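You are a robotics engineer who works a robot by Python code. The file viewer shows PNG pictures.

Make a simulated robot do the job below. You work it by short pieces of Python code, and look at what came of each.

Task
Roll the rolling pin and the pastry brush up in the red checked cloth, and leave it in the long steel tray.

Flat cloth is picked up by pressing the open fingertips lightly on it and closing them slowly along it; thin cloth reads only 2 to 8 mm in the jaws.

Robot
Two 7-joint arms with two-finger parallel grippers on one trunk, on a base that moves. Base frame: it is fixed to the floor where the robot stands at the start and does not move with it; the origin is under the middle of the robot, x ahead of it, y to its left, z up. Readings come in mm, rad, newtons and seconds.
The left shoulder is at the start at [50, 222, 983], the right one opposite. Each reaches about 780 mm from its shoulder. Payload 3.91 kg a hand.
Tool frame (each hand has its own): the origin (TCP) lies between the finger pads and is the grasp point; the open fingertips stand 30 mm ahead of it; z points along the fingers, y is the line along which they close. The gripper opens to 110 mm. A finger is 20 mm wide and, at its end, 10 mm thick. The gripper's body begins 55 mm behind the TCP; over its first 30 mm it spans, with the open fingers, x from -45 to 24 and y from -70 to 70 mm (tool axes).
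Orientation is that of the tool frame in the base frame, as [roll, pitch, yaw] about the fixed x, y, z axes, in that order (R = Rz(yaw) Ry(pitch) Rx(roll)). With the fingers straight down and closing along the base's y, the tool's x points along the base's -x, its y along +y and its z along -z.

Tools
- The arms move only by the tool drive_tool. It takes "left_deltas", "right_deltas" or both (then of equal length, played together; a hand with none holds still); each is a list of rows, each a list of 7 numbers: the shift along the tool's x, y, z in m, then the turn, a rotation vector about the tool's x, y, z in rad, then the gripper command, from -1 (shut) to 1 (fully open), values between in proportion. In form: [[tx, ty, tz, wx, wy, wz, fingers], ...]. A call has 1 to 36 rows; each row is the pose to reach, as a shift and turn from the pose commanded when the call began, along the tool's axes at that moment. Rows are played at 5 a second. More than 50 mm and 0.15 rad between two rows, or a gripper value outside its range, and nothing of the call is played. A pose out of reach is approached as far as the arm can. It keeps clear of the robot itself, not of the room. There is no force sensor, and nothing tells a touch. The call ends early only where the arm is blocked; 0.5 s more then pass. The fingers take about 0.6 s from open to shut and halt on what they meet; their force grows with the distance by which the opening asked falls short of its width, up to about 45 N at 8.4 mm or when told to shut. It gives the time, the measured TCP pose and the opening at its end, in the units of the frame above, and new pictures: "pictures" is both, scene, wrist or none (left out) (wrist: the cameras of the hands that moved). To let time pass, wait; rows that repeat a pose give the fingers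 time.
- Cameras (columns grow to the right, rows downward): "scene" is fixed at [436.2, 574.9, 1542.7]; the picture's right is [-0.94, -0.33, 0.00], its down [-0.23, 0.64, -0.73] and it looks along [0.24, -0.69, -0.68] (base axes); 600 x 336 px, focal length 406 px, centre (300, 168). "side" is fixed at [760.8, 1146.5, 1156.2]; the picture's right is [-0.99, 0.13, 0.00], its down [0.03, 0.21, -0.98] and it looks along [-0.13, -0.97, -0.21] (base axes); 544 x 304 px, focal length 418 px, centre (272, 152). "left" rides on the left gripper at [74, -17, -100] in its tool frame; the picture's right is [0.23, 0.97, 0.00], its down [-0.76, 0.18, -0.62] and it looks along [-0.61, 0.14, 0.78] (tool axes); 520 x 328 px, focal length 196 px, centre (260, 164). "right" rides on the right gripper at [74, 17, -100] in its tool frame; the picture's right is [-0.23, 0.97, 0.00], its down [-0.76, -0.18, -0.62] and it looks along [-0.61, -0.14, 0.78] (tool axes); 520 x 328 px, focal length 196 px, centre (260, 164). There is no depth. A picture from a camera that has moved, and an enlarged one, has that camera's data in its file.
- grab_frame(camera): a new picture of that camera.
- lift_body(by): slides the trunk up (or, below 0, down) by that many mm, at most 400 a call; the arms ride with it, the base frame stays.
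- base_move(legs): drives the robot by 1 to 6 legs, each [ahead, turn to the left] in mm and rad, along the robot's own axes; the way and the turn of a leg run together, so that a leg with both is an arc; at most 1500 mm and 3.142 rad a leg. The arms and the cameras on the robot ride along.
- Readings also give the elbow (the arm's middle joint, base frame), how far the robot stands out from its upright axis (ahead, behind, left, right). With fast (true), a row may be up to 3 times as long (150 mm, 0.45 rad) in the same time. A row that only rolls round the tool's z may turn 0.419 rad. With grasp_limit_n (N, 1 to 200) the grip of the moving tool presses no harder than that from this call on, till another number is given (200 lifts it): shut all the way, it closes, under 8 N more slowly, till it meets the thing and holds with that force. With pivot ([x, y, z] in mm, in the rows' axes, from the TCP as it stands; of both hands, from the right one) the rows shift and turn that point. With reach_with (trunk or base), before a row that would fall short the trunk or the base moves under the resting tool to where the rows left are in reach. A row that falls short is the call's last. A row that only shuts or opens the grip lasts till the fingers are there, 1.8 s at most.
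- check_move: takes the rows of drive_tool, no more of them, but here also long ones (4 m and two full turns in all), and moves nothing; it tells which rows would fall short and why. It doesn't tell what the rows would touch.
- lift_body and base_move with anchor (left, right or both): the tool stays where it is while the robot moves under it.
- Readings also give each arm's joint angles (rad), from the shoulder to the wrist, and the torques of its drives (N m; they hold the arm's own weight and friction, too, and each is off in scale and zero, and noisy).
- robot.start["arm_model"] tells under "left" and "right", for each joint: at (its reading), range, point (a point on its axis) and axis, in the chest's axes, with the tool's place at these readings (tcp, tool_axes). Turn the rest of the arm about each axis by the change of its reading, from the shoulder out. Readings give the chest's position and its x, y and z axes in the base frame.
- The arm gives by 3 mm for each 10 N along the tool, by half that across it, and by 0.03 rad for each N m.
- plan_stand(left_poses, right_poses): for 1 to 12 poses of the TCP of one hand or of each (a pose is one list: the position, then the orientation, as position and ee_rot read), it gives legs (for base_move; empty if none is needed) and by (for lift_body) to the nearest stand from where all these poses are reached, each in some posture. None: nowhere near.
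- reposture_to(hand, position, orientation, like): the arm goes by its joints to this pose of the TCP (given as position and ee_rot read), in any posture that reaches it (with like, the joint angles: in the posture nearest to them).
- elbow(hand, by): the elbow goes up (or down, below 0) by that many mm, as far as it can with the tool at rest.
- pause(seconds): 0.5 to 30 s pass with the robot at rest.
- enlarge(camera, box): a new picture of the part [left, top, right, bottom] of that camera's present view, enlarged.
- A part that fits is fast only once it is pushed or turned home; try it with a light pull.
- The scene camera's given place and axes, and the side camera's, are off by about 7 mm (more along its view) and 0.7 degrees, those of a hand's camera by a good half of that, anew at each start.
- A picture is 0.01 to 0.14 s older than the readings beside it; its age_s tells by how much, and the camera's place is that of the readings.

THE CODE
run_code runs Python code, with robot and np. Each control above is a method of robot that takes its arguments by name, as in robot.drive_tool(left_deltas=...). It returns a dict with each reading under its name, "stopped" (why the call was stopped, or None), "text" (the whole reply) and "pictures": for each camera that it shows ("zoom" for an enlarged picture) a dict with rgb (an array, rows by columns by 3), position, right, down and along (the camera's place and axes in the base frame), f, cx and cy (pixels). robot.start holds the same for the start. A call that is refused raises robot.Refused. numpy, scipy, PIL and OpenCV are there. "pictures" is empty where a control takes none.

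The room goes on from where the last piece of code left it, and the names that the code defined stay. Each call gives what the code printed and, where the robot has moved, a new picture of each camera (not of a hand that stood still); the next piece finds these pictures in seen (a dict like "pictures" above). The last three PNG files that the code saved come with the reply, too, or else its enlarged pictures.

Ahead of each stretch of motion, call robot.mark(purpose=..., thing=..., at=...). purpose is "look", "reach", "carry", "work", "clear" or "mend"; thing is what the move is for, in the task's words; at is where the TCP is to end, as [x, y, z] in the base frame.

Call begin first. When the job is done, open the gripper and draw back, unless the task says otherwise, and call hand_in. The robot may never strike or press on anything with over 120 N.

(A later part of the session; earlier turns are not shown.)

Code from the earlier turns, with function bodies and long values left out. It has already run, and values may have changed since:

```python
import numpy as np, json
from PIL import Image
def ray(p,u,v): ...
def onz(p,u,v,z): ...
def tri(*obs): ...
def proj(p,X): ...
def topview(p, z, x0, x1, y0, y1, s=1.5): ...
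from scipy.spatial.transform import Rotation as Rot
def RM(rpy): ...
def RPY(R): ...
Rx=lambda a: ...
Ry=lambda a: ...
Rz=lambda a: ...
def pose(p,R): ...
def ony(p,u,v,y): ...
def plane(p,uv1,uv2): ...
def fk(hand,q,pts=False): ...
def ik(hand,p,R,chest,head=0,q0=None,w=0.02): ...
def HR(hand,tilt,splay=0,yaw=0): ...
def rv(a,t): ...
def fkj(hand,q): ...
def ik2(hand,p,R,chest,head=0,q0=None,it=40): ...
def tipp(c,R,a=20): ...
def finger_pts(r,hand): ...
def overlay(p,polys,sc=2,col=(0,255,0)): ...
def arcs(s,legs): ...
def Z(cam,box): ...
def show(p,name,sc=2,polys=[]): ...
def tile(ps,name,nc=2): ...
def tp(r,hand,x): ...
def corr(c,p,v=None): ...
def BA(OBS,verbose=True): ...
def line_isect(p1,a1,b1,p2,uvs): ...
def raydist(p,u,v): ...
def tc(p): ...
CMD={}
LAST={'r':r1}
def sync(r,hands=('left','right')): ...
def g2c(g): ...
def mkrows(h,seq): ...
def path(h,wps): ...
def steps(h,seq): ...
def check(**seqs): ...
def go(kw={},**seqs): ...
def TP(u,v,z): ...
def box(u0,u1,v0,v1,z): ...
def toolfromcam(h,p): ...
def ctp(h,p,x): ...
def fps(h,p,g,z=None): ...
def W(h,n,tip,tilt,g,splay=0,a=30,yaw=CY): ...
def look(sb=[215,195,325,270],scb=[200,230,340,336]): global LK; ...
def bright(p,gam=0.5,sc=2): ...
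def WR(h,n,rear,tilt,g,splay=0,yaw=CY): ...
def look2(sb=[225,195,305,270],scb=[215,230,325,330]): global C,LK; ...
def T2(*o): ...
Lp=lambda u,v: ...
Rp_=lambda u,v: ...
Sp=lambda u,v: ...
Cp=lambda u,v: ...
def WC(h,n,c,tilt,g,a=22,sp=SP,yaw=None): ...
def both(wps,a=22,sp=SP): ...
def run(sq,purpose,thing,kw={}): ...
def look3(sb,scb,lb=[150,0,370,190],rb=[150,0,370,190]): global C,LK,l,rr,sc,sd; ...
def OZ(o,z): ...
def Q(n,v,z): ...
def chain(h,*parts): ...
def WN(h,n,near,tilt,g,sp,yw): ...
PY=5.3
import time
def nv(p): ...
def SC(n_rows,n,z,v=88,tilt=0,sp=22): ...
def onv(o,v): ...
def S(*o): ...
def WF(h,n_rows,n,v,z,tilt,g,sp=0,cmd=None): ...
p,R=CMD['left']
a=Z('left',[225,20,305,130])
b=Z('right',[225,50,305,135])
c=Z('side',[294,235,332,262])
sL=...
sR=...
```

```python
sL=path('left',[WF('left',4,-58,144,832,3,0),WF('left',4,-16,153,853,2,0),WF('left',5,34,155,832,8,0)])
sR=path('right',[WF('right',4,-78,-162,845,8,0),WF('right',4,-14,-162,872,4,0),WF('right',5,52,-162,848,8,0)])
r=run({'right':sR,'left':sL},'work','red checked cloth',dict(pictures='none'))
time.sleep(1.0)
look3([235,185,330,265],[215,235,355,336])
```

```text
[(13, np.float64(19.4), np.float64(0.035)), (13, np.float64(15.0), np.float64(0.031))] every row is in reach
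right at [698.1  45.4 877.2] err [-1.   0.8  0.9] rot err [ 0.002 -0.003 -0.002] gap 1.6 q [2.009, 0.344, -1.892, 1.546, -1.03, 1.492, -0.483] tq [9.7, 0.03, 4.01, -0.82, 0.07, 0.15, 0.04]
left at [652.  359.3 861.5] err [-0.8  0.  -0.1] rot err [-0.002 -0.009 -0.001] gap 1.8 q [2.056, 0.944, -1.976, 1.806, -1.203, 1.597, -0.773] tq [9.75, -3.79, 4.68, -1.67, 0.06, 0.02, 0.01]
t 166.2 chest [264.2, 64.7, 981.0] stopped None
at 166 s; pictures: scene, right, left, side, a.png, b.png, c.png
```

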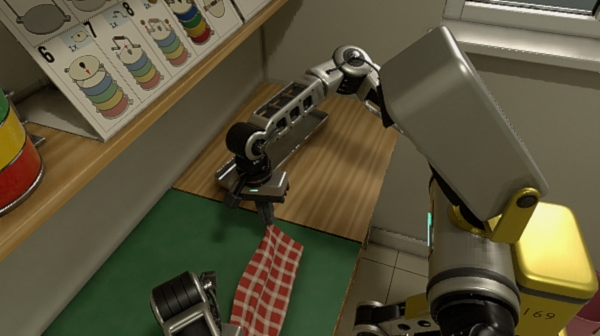

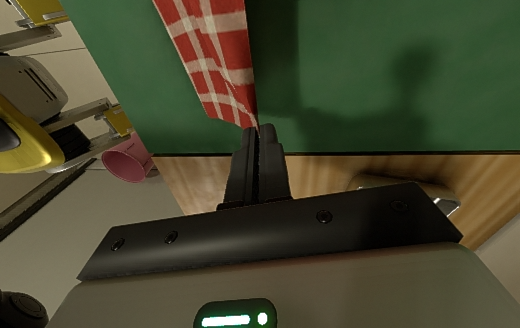

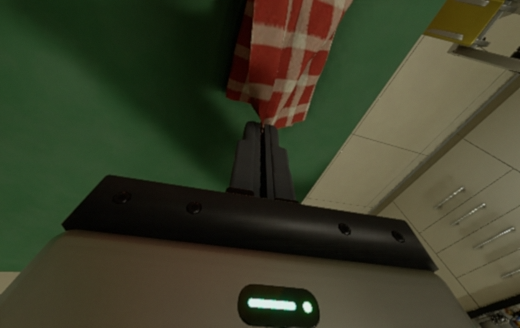

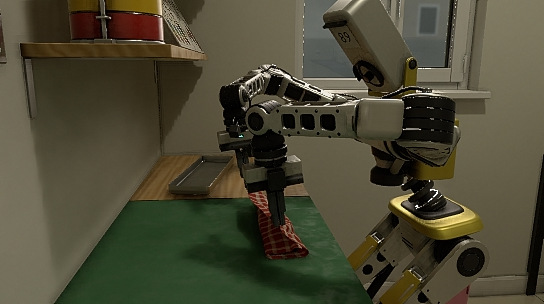

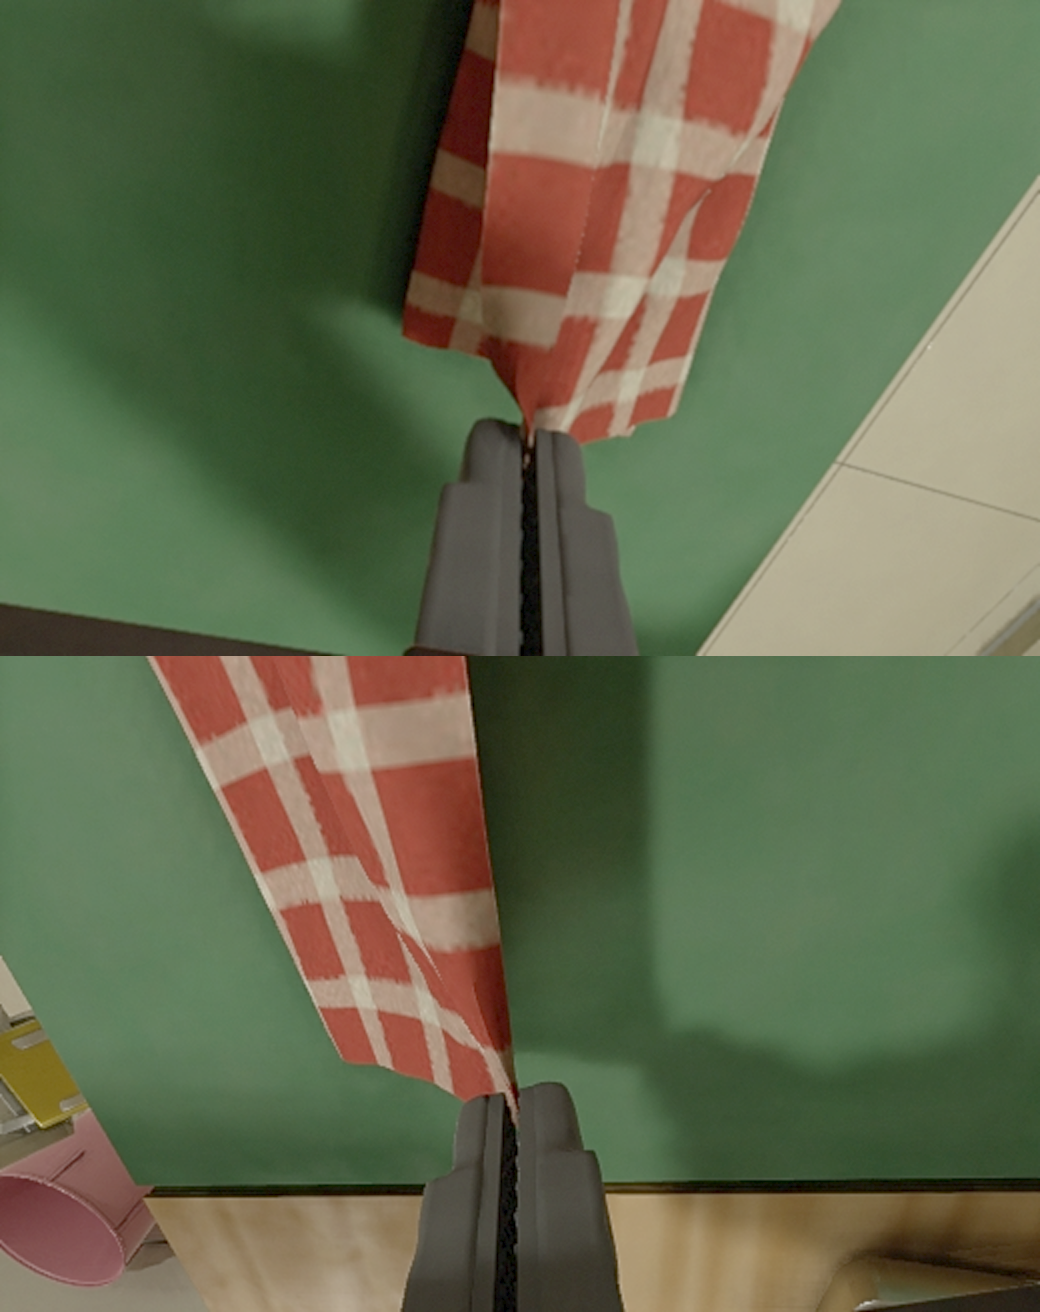

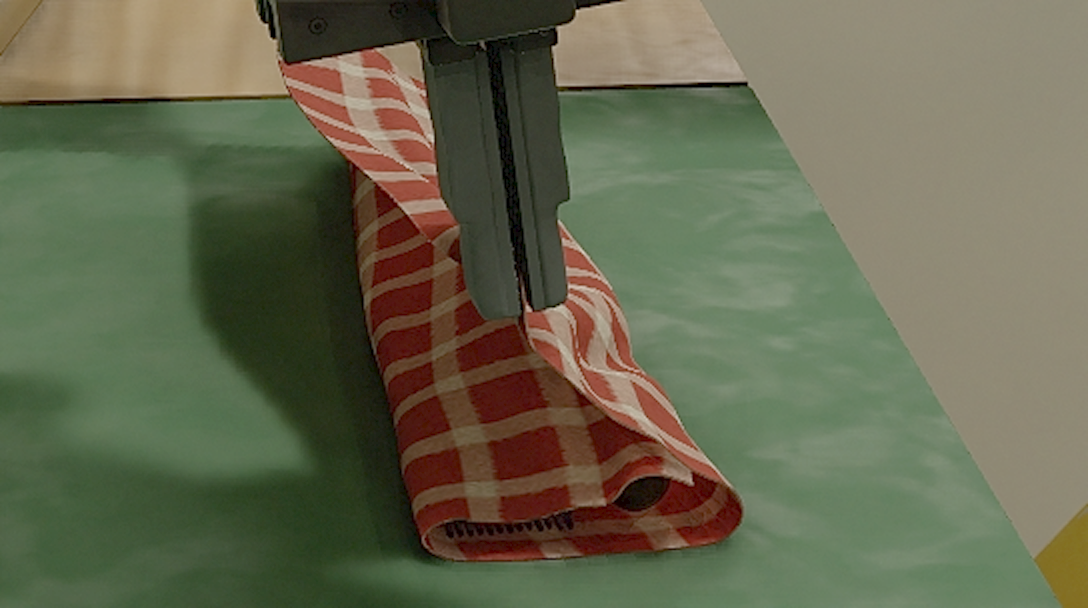

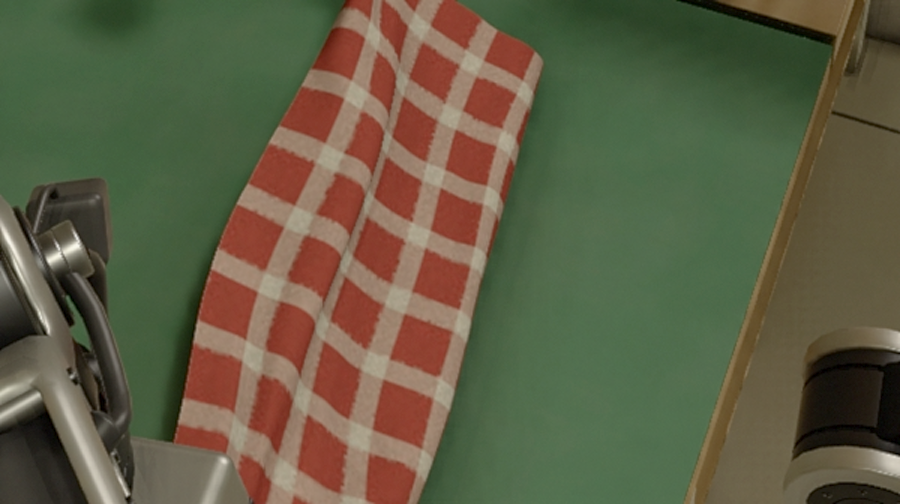

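```python
print('near fold L',nv(OZ(Sp(743,520),768)),'near fold R',[nv(OZ(Cp(*uv),770)) for uv in ((541,58),(505,200),(468,325),(425,480))])
sL=path('left',[WF('left',4,62,156,805,14,0),WF('left',4,76,156,782,18,0)])
sR=path('right',[WF('right',4,74,-163,816,14,0),WF('right',4,86,-163,786,18,0)])
r=run({'right':sR,'left':sL},'work','red checked cloth',dict(pictures='none'))
time.sleep(1.0)
look3([230,192,325,268],[200,235,340,336])
```

```text
near fold L [-26.4 164.6 768. ] near fold R [array([ -21.8, -171.1,  770. ]), array([-24.2, -94.1, 770. ]), array([-24.1, -33. , 770. ]), array([-24.8,  34.4, 770. ])]
[(8, np.float64(13.6), np.float64(0.035)), (8, np.float64(13.8), np.float64(0.035))] every row is in reach
right at [737.1  47.3 813.9] err [-1.   0.1  0.8] rot err [ 0.    -0.004 -0.001] gap 1.6 q [1.815, 0.22, -1.948, 1.204, -0.984, 1.562, -0.696] tq [10.57, 0.68, 3.82, -0.9, 0.12, 0.25, -0.04]
left at [699.1 363.4 810.3] err [-0.5 -1.2 -0.1] rot err [-0.002 -0.005  0.   ] gap 1.8 q [1.861, 0.745, -1.995, 1.433, -1.145, 1.635, -0.958] tq [12.47, -1.68, 4.25, -1.42, 0.06, 0.24, 0.08]
t 168.2 chest [264.2, 64.6, 981.6] stopped None
at 168 s; pictures: scene, right, left, side, a.png, b.png, c.png
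```

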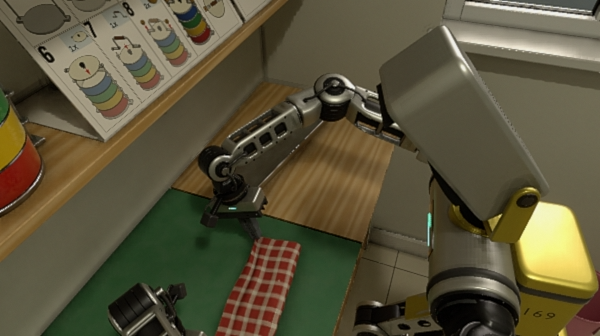

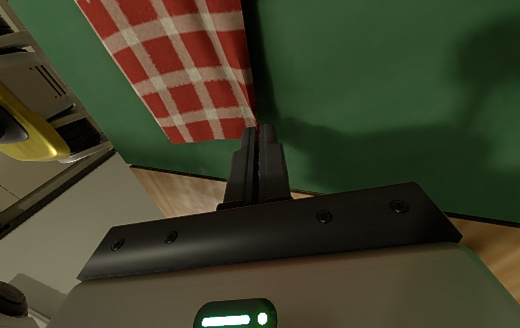

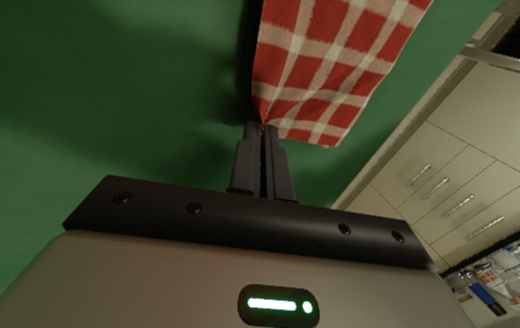

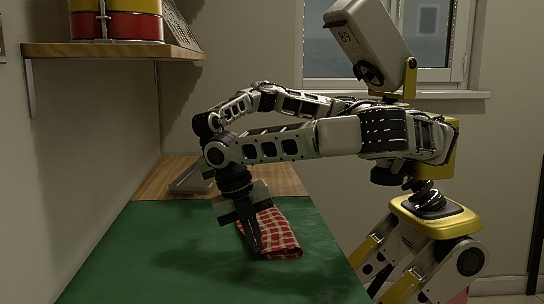

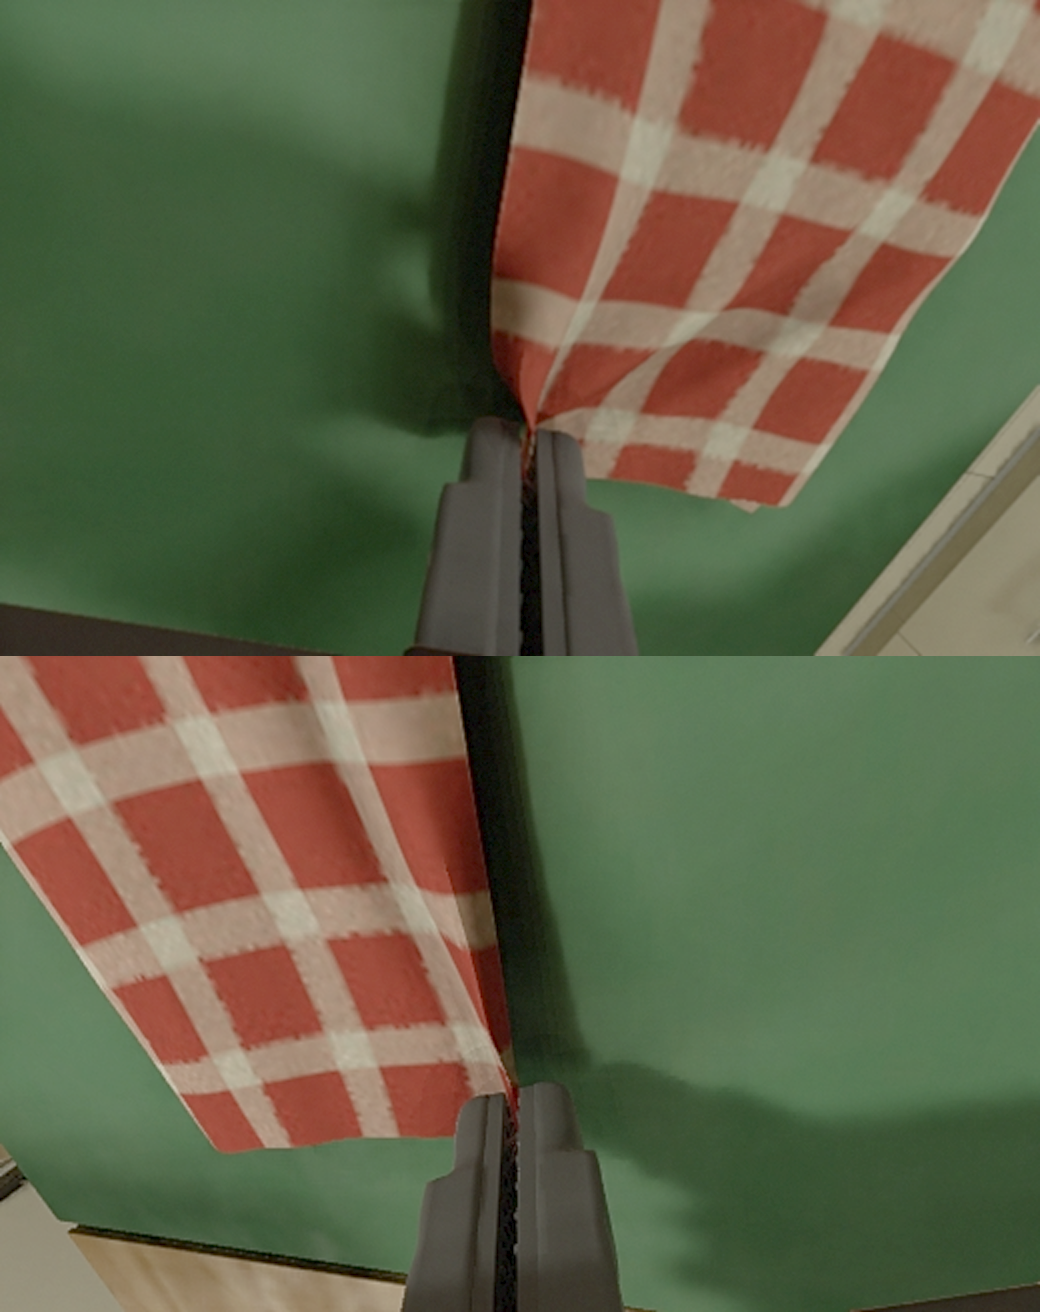

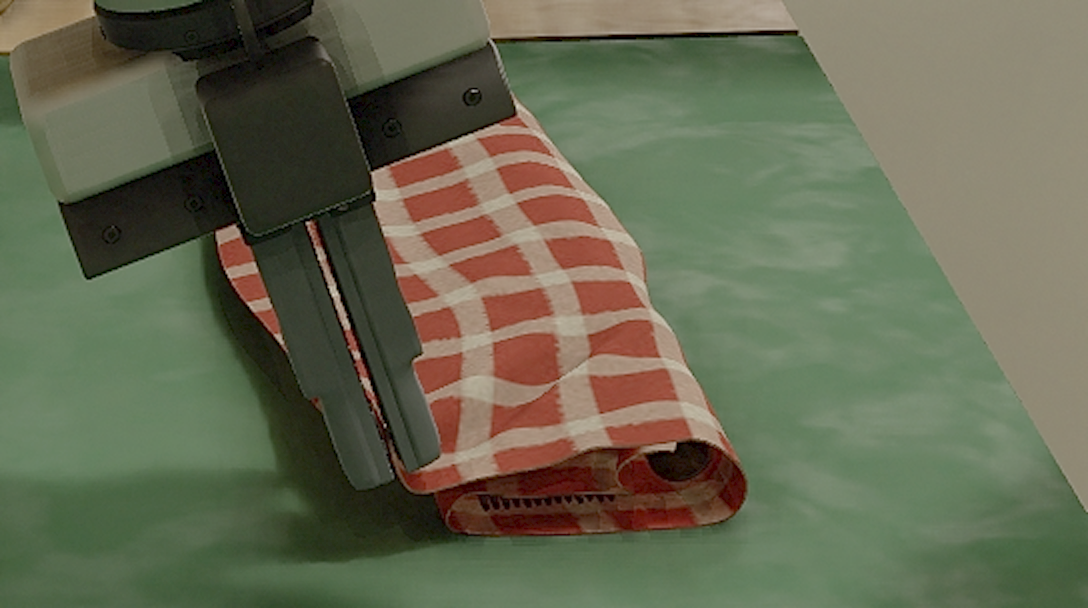

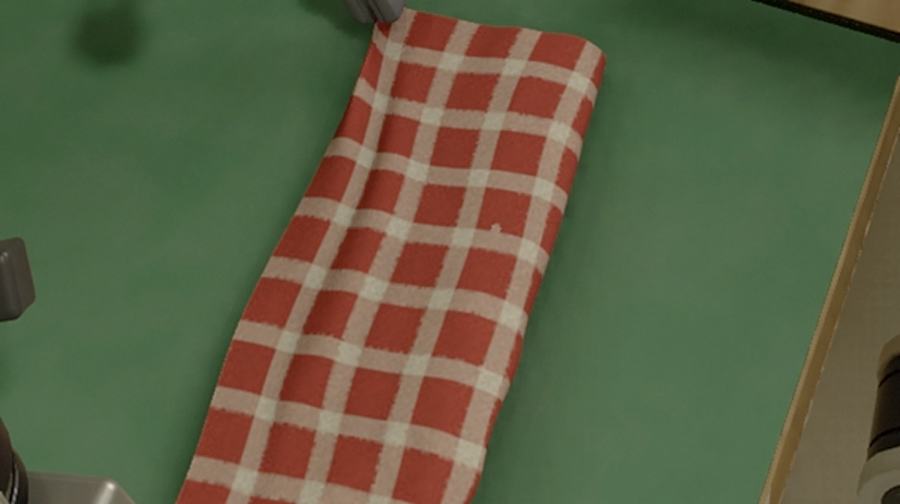

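```python
print('pin end',nv(OZ(Sp(679,453),774)),'bristles',nv(OZ(Sp(482,502),766)),nv(OZ(Sp(613,497),766)))
sL=chain('left',('p',[WF('left',2,76,156,771,20,0)]),('r',[WF('left',1,86,156,768,20,14),WF('left',1,93,157,768,19,18)]),('p',[WF('left',3,103,164,790,14,22),WF('left',5,40,240,870,4,30),WF('left',6,-40,310,905,0,30)]))
sR=chain('right',('p',[WF('right',2,86,-163,773,20,0)]),('r',[WF('right',1,96,-163,770,20,14),WF('right',1,103,-163,770,19,18)]),('p',[WF('right',3,112,-160,795,14,24),WF('right',5,72,-70,842,0,44),WF('right',6,23,15,828,-15,54)]))
r=run({'left':sL,'right':sR},'work','red checked cloth',dict(pictures='none'))
time.sleep(1.0)
look3([230,192,325,268],[200,235,340,336],[130,0,390,190],[130,0,390,190])
```

```text
pin end [-2.000e-01  1.488e+02  7.740e+02] bristles [ 52.5 149.4 766. ] [ 18.8 153.8 766. ]
[(18, np.float64(32.1), np.float64(0.04)), (18, np.float64(28.9), np.float64(0.057))] every row is in reach
left at [544.6 502.7 934.5] err [-1.1 -2.3 -0.4] rot err [-0.003 -0.001 -0.003] gap 29.7 q [2.327, 1.525, -1.841, 1.967, -1.339, 1.998, -1.08] tq [4.66, -8.68, 4.02, -1.19, 0.08, -0.02, 0.12]
right at [615.2 213.2 850. ] err [-0.8 -1.4  1.4] rot err [ 0.007  0.004 -0.001] gap 53.4 q [2.135, -0.171, -1.892, 1.614, -1.265, 1.192, 0.103] tq [7.95, 3.87, 3.64, -1.49, -0.13, 0.13, 0.04]
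t 172.3 chest [264.2, 64.6, 981.5] stopped None
at 172 s; pictures: scene, right, left, side, a.png, b.png, c.png
```

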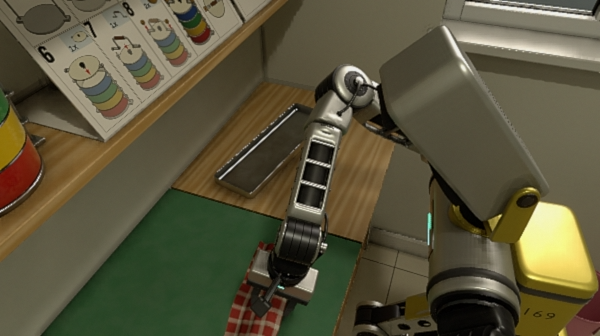

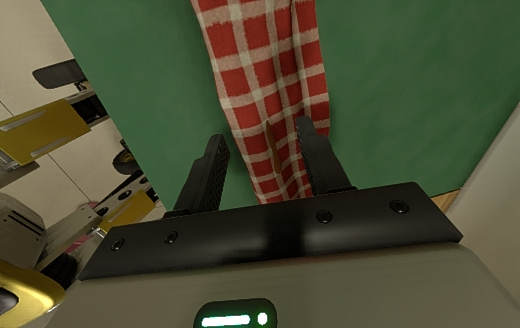

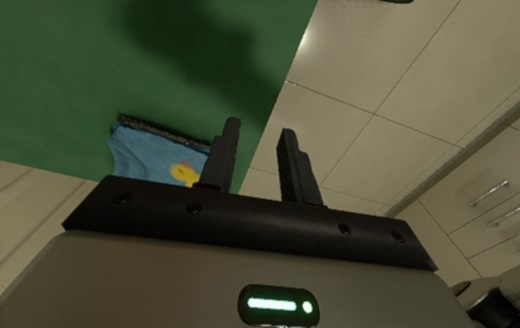

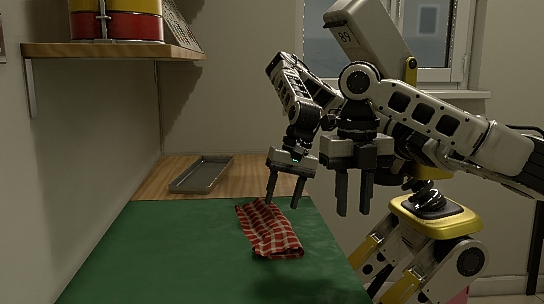

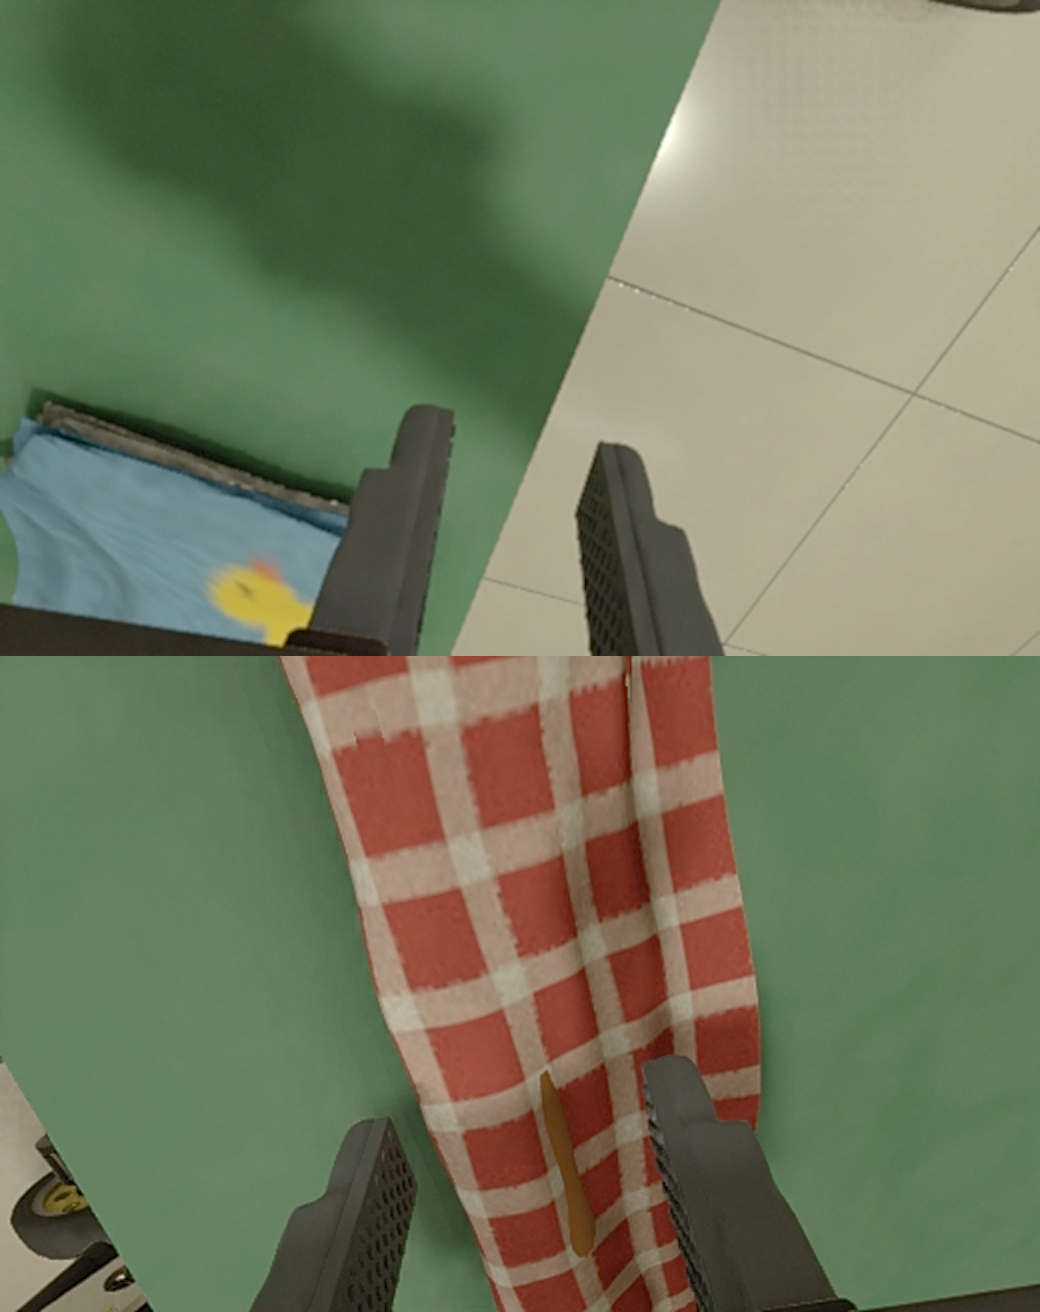

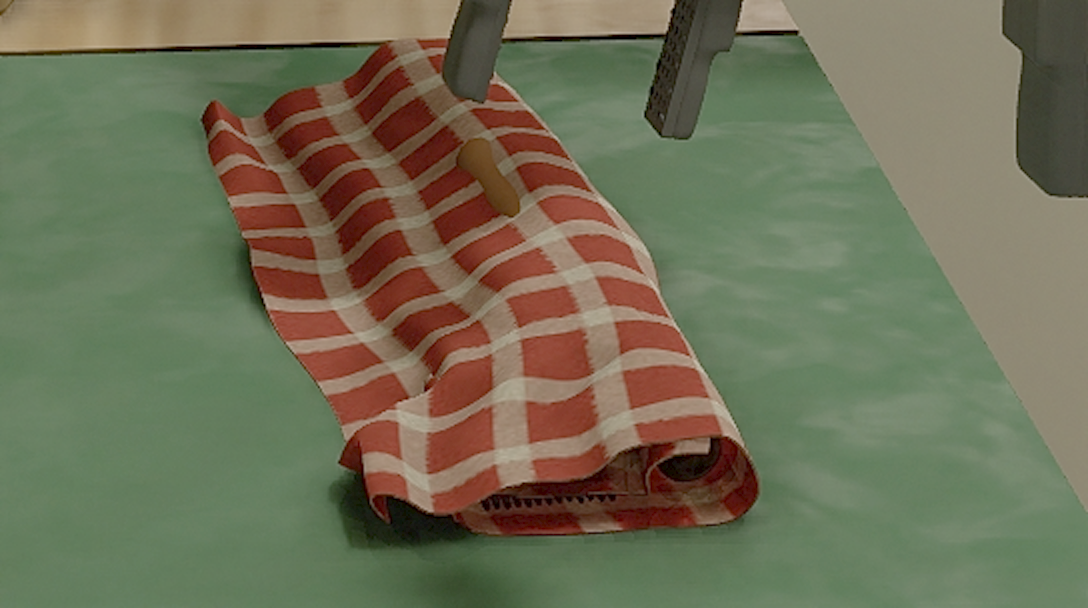

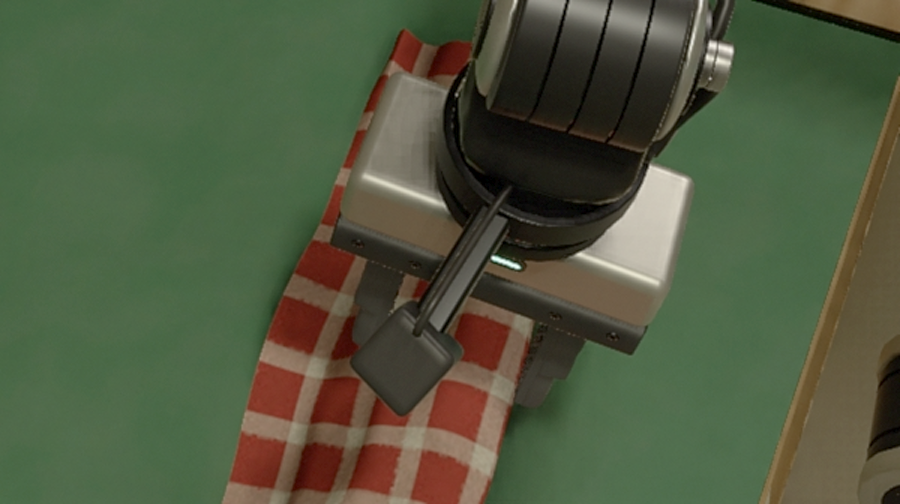

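```python
print('patch ends',S(Rp_(546,1075),Sp(511,215)),S(Rp_(583,1252),Sp(474,143)))
print('pin end',nv(OZ(Sp(690,453),774)))
for z in (768,775,782): print(z,'near outline',[nv(OZ(Rp_(*uv),z))[:2].tolist() for uv in ((300,705),(352,880),(383,1015),(420,1110),(470,1240),(494,1300))])
for z in (762,768): print(z,'tail edge',[nv(OZ(Rp_(*uv),z))[:2].tolist() for uv in ((712,680),(740,890),(759,1040))],[nv(OZ(Cp(*uv),z))[:2].tolist() for uv in ((402,33),(330,200),(260,360))])
# stripe crossings on top
for a,b in (((467,860),(585,285)),((510,983),(555,235)),((592,940),(460,295)),((570,825),(492,325)),((615,1040),(437,252))):
    print(S(Rp_(*a),Sp(*b)))
```

```text
patch ends (array([ 11.8,   9.6, 787.4]), [1.2, 1.2]) (array([  9.9, -53.3, 787.6]), [0.7, 0.7])
pin end [ -3.  149.3 774. ]
768 near outline [[-18.7, 98.6], [-20.8, 65.0], [-25.0, 32.4], [-24.6, 3.0], [-24.0, -48.1], [-23.4, -77.5]]
775 near outline [[-18.7, 98.3], [-20.7, 65.9], [-24.8, 34.6], [-24.3, 6.3], [-23.8, -42.8], [-23.2, -71.1]]
782 near outline [[-18.6, 97.9], [-20.5, 66.9], [-24.5, 36.8], [-24.1, 9.6], [-23.6, -37.5], [-23.0, -64.7]]
762 tail edge [[75.9, 81.5], [81.1, 32.9], [85.7, -14.4]] [[80.6, -167.3], [83.2, -73.3], [85.7, 5.1]]
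768 tail edge [[72.9, 81.8], [77.9, 34.6], [82.5, -11.1]] [[78.8, -163.0], [81.3, -69.7], [83.9, 8.1]]
(array([  4.3,  64.7, 787.2]), [0.3, 0.3])
(array([  6.4,  38. , 792. ]), [0.1, 0.1])
(array([ 33.5,  36. , 774.7]), [0.7, 0.7])
(array([ 31.1,  63.7, 777.2]), [0.3, 0.3])
(array([ 34.6,   8.3, 777.2]), [0.7, 0.7])
at 172 s; pictures: none, as the robot has not moved
```

```python
def WC(n_rows,n,v,z,tilt,g,yaw=None): return W('right',n_rows,Q(n,v,z),tilt,g,0,yaw=PY if yaw is None else yaw)
sR=chain('right',('p',[WC(4,-2.5,15,792,-15,53),WC(4,-1.0,15,771.3,-15,53)]),('r',[WC(1,-0.3,15,770.3,-15,47),WC(1,0.3,15,769.3,-15,42),WC(1,0.6,15,768.6,-15,38),WC(1,0.6,15,768.6,-15,34),WC(1,0.6,15,768.6,-15,0),WC(1,0.6,15,768.6,-15,0)]))
r=run({'right':sR},'reach','roll of red checked cloth',dict(pictures='none',grasp_limit_n=25))
time.sleep(0.6)
look3([230,192,325,268],[200,235,340,336],[130,0,390,190],[160,0,360,190])
```

```text
[(14, np.float64(9.6), np.float64(0.0))] every row is in reach
right at [618.9 214.9 798.6] err [-0.8 -0.1  2.4] rot err [0.002 0.    0.002] gap 32.9 q [2.068, -0.223, -1.998, 1.618, -1.337, 1.089, 0.157] tq [7.61, 3.43, 2.92, -1.18, -0.03, 0.12, 0.06]
t 175.5 chest [265.2, 64.7, 982.4] stopped None
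at 176 s; pictures: scene, right, side, a.png, b.png, c.png
```

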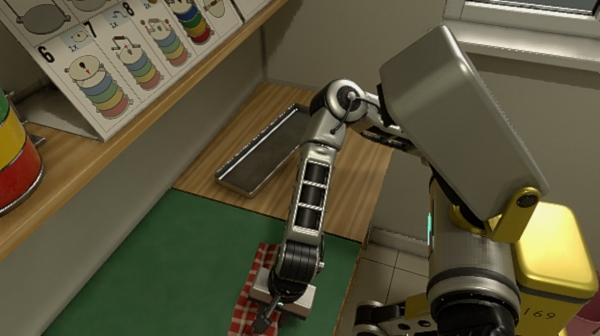

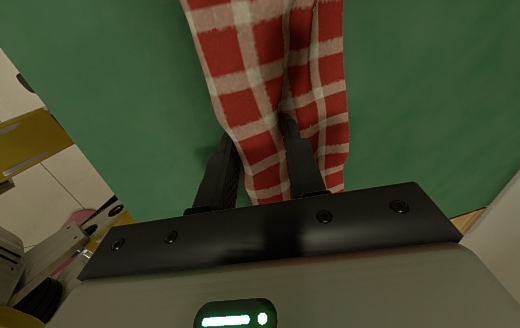

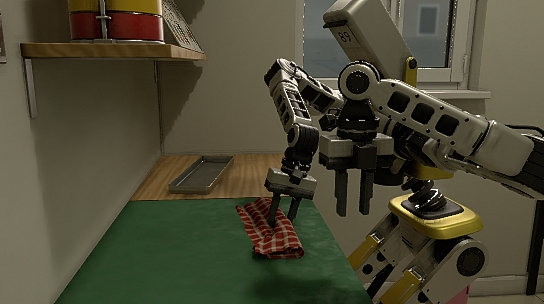

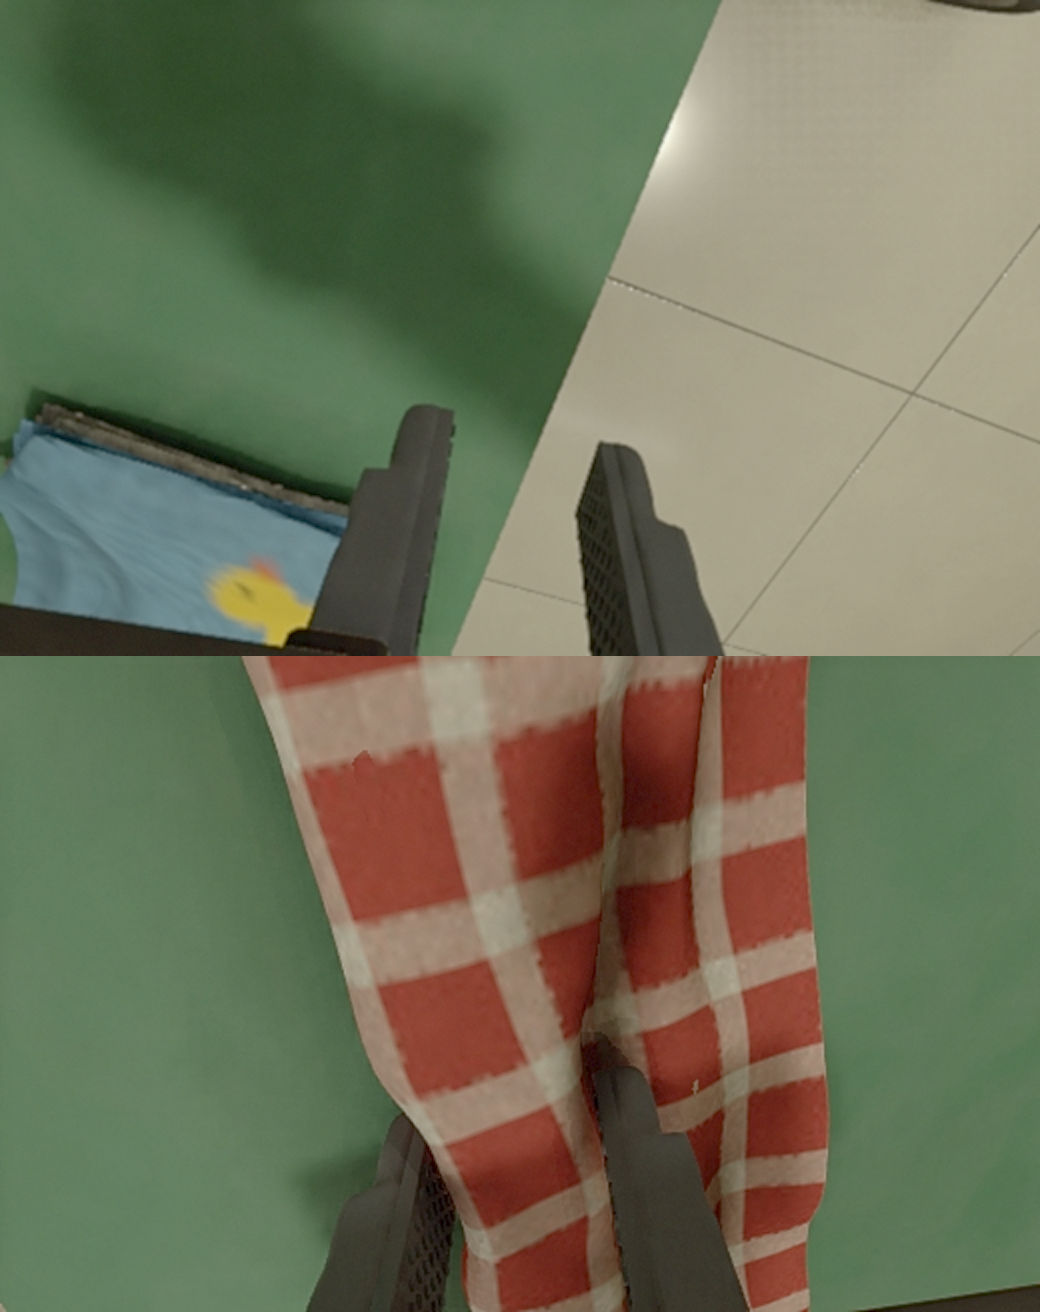

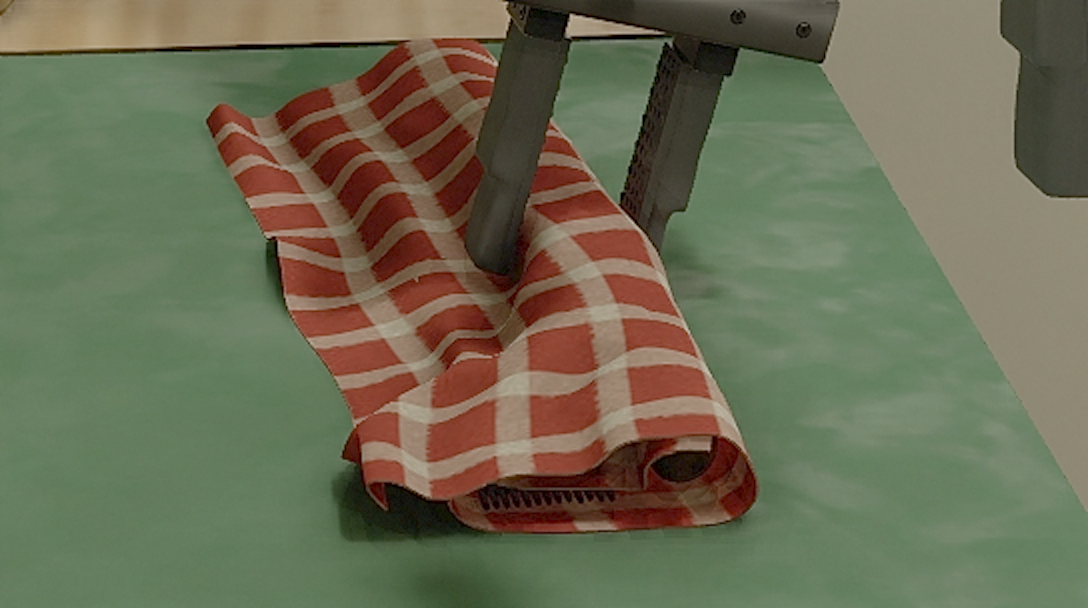

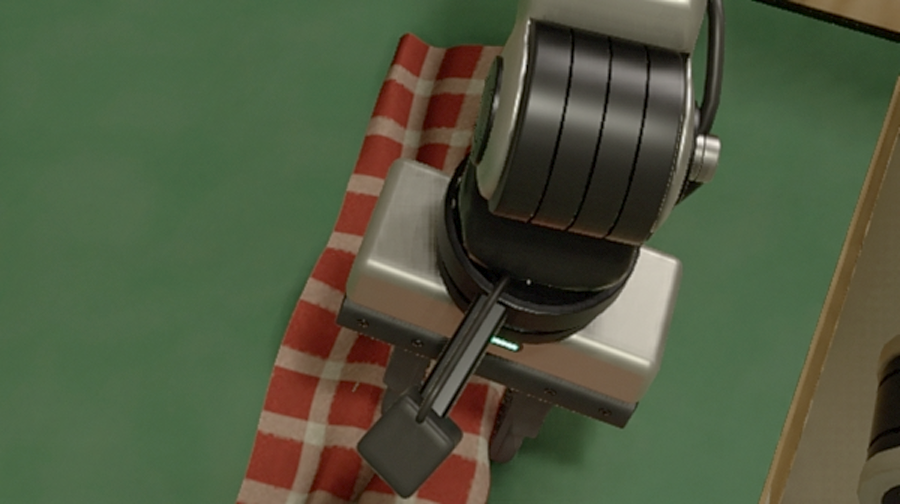

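```python
sR=path('right',[WC(10,8,15,818,-12,0)])
r=run({'right':sR},'carry','roll of red checked cloth',dict(pictures='none'))
time.sleep(1.0)
look3([230,180,325,268],[200,235,340,336],[130,0,390,190],[160,0,360,190])
```

```text
[(10, np.float64(7.5), np.float64(0.008))] every row is in reach
right at [628.4 216.8 849.4] err [-0.2  1.   3.5] rot err [ 0.    -0.003  0.002] gap 32.9 q [2.101, -0.171, -1.902, 1.539, -1.222, 1.213, 0.016] tq [8.89, 3.83, 3.86, -1.96, -0.19, 0.14, 0.04]
t 177.9 chest [265.3, 64.8, 982.4] stopped None
at 178 s; pictures: scene, right, side, a.png, b.png, c.png
```

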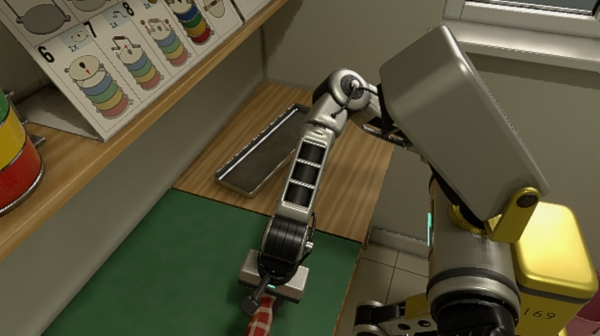

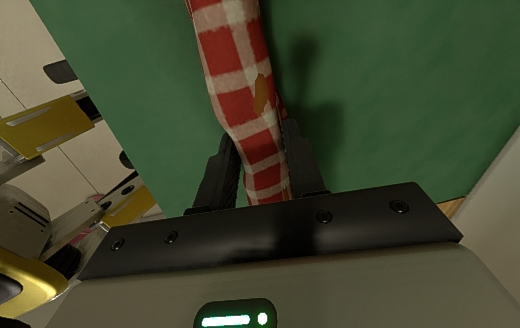

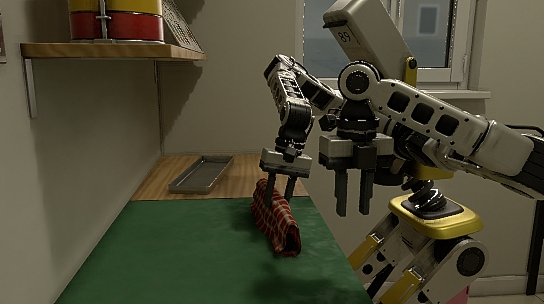

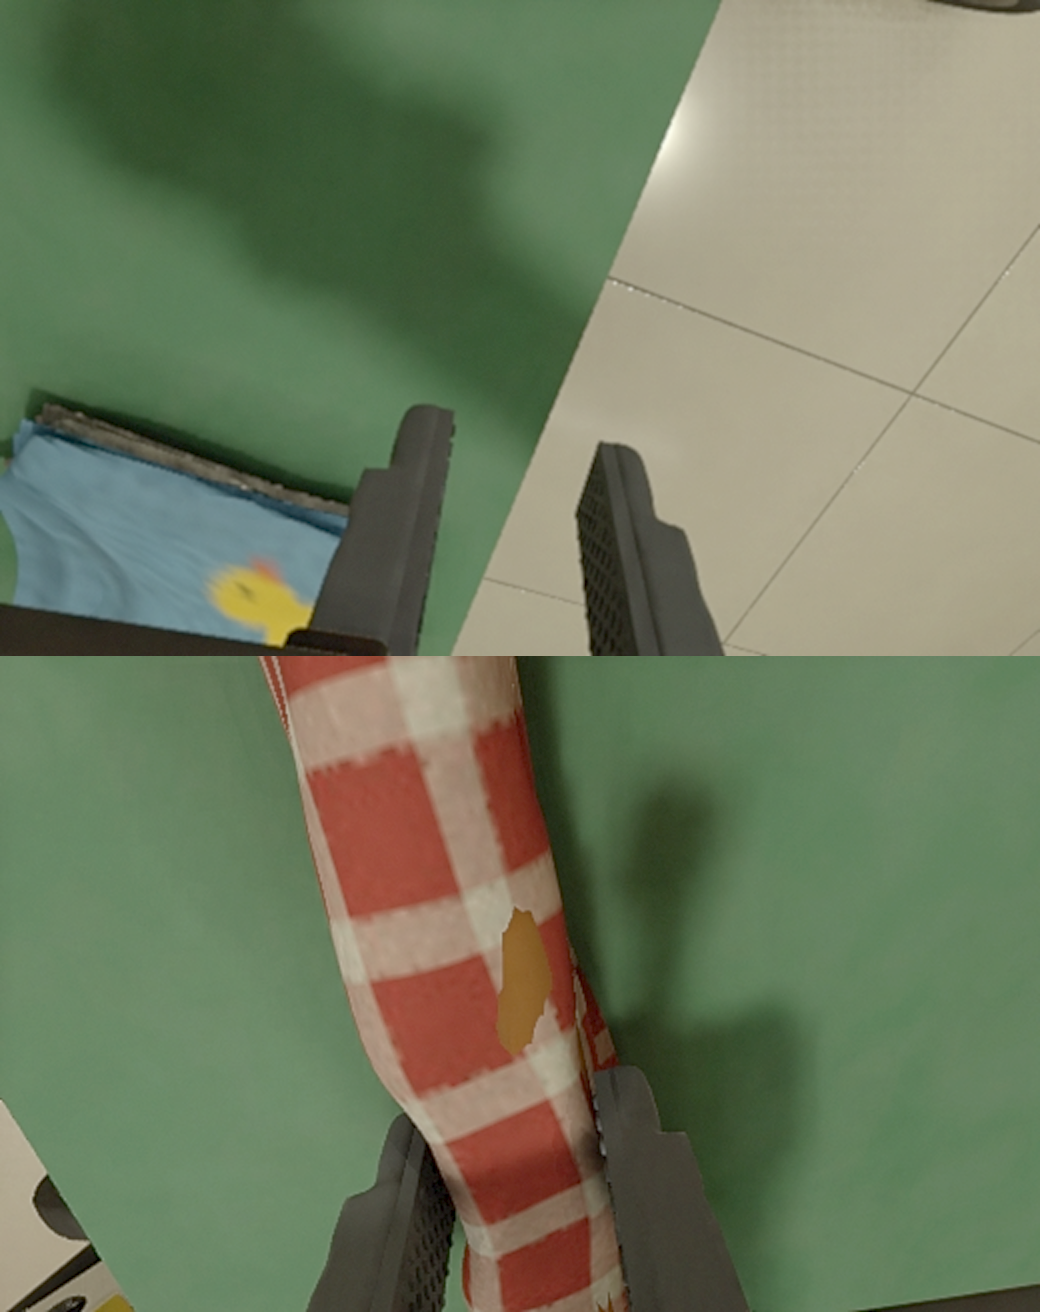

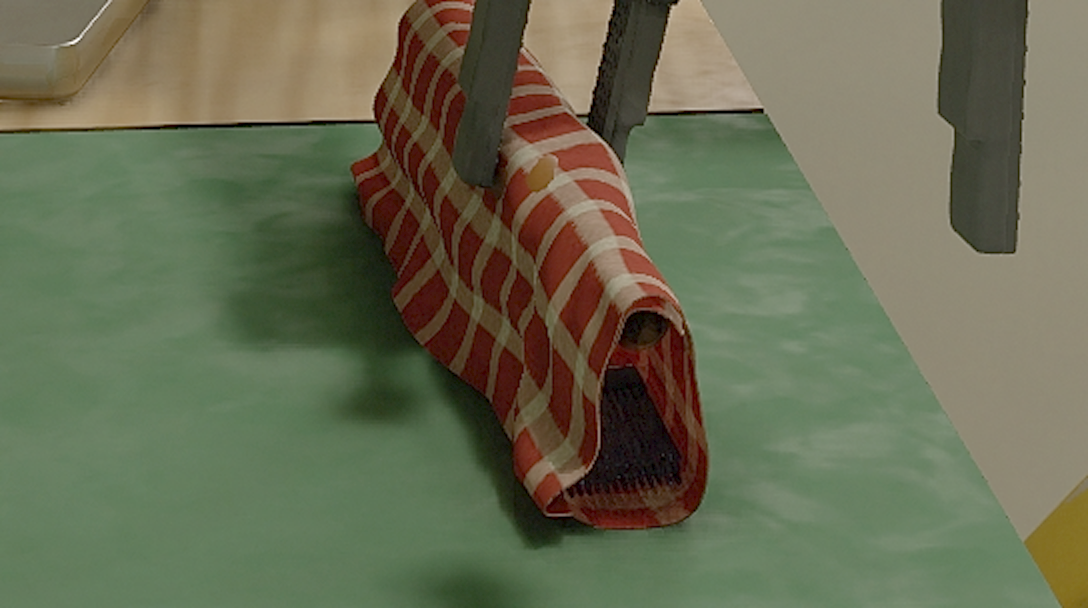

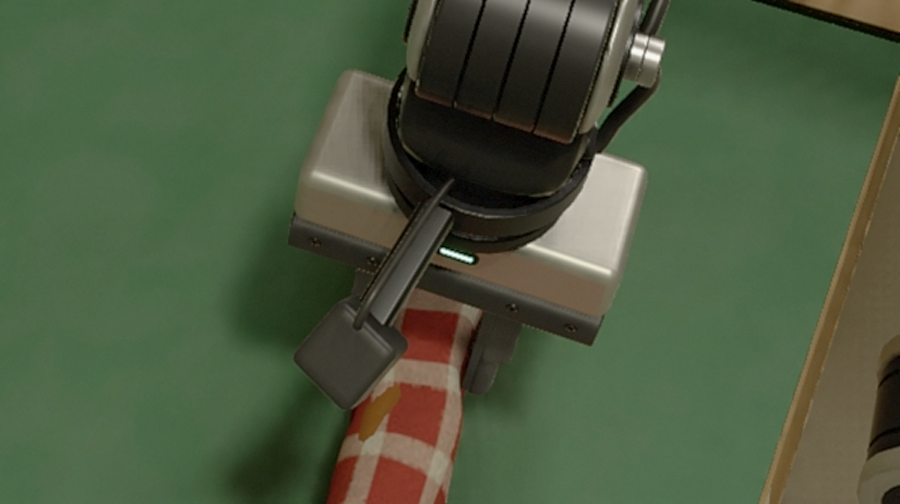

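```python
print('pin end',onv(Sp(644,328),149.5),'bristles',onv(Sp(572,492),152),onv(Sp(682,487),152),'pocket bottom',onv(Sp(640,527),163),'tail corner',onv(Sp(548,516),160),'tail mid',onv(Sp(395,295),10),'tail R',onv(Sp(352,168),-160))
tr=corr('scene',Z('scene',[195,90,345,210]))
polys=[[TP(u,v,z) for u,v in ((-206,-92),(206,-92),(206,35),(-206,35))] for z in (787,)]+[[TP(-170,-28.5,765),TP(170,-28.5,765)]]
ts=corr('side',Z('side',[155,140,255,205]))
Image.fromarray(overlay(tr,polys)).save('a.png');Image.fromarray(overlay(ts,polys)).save('b.png')
print(TP(0,-28.5,765),TP(100,-28.5,765),TP(0,35,765))
```

```text
pin end [  5.9 149.5 821.8] bristles [ 28.1 152.  772.6] [ -6.  152.  770.8] pocket bottom [ 10.  163.  764.7] tail corner [ 37.4 160.  769.6] tail mid [ 55.3  10.  782. ] tail R [  41.3 -160.   768.6]
[599.75300127 207.5079998  765.        ] [622.58808828 304.86589009 765.        ] [661.5752616  193.00771955 765.        ]
at 178 s; pictures: a.png, b.png
```

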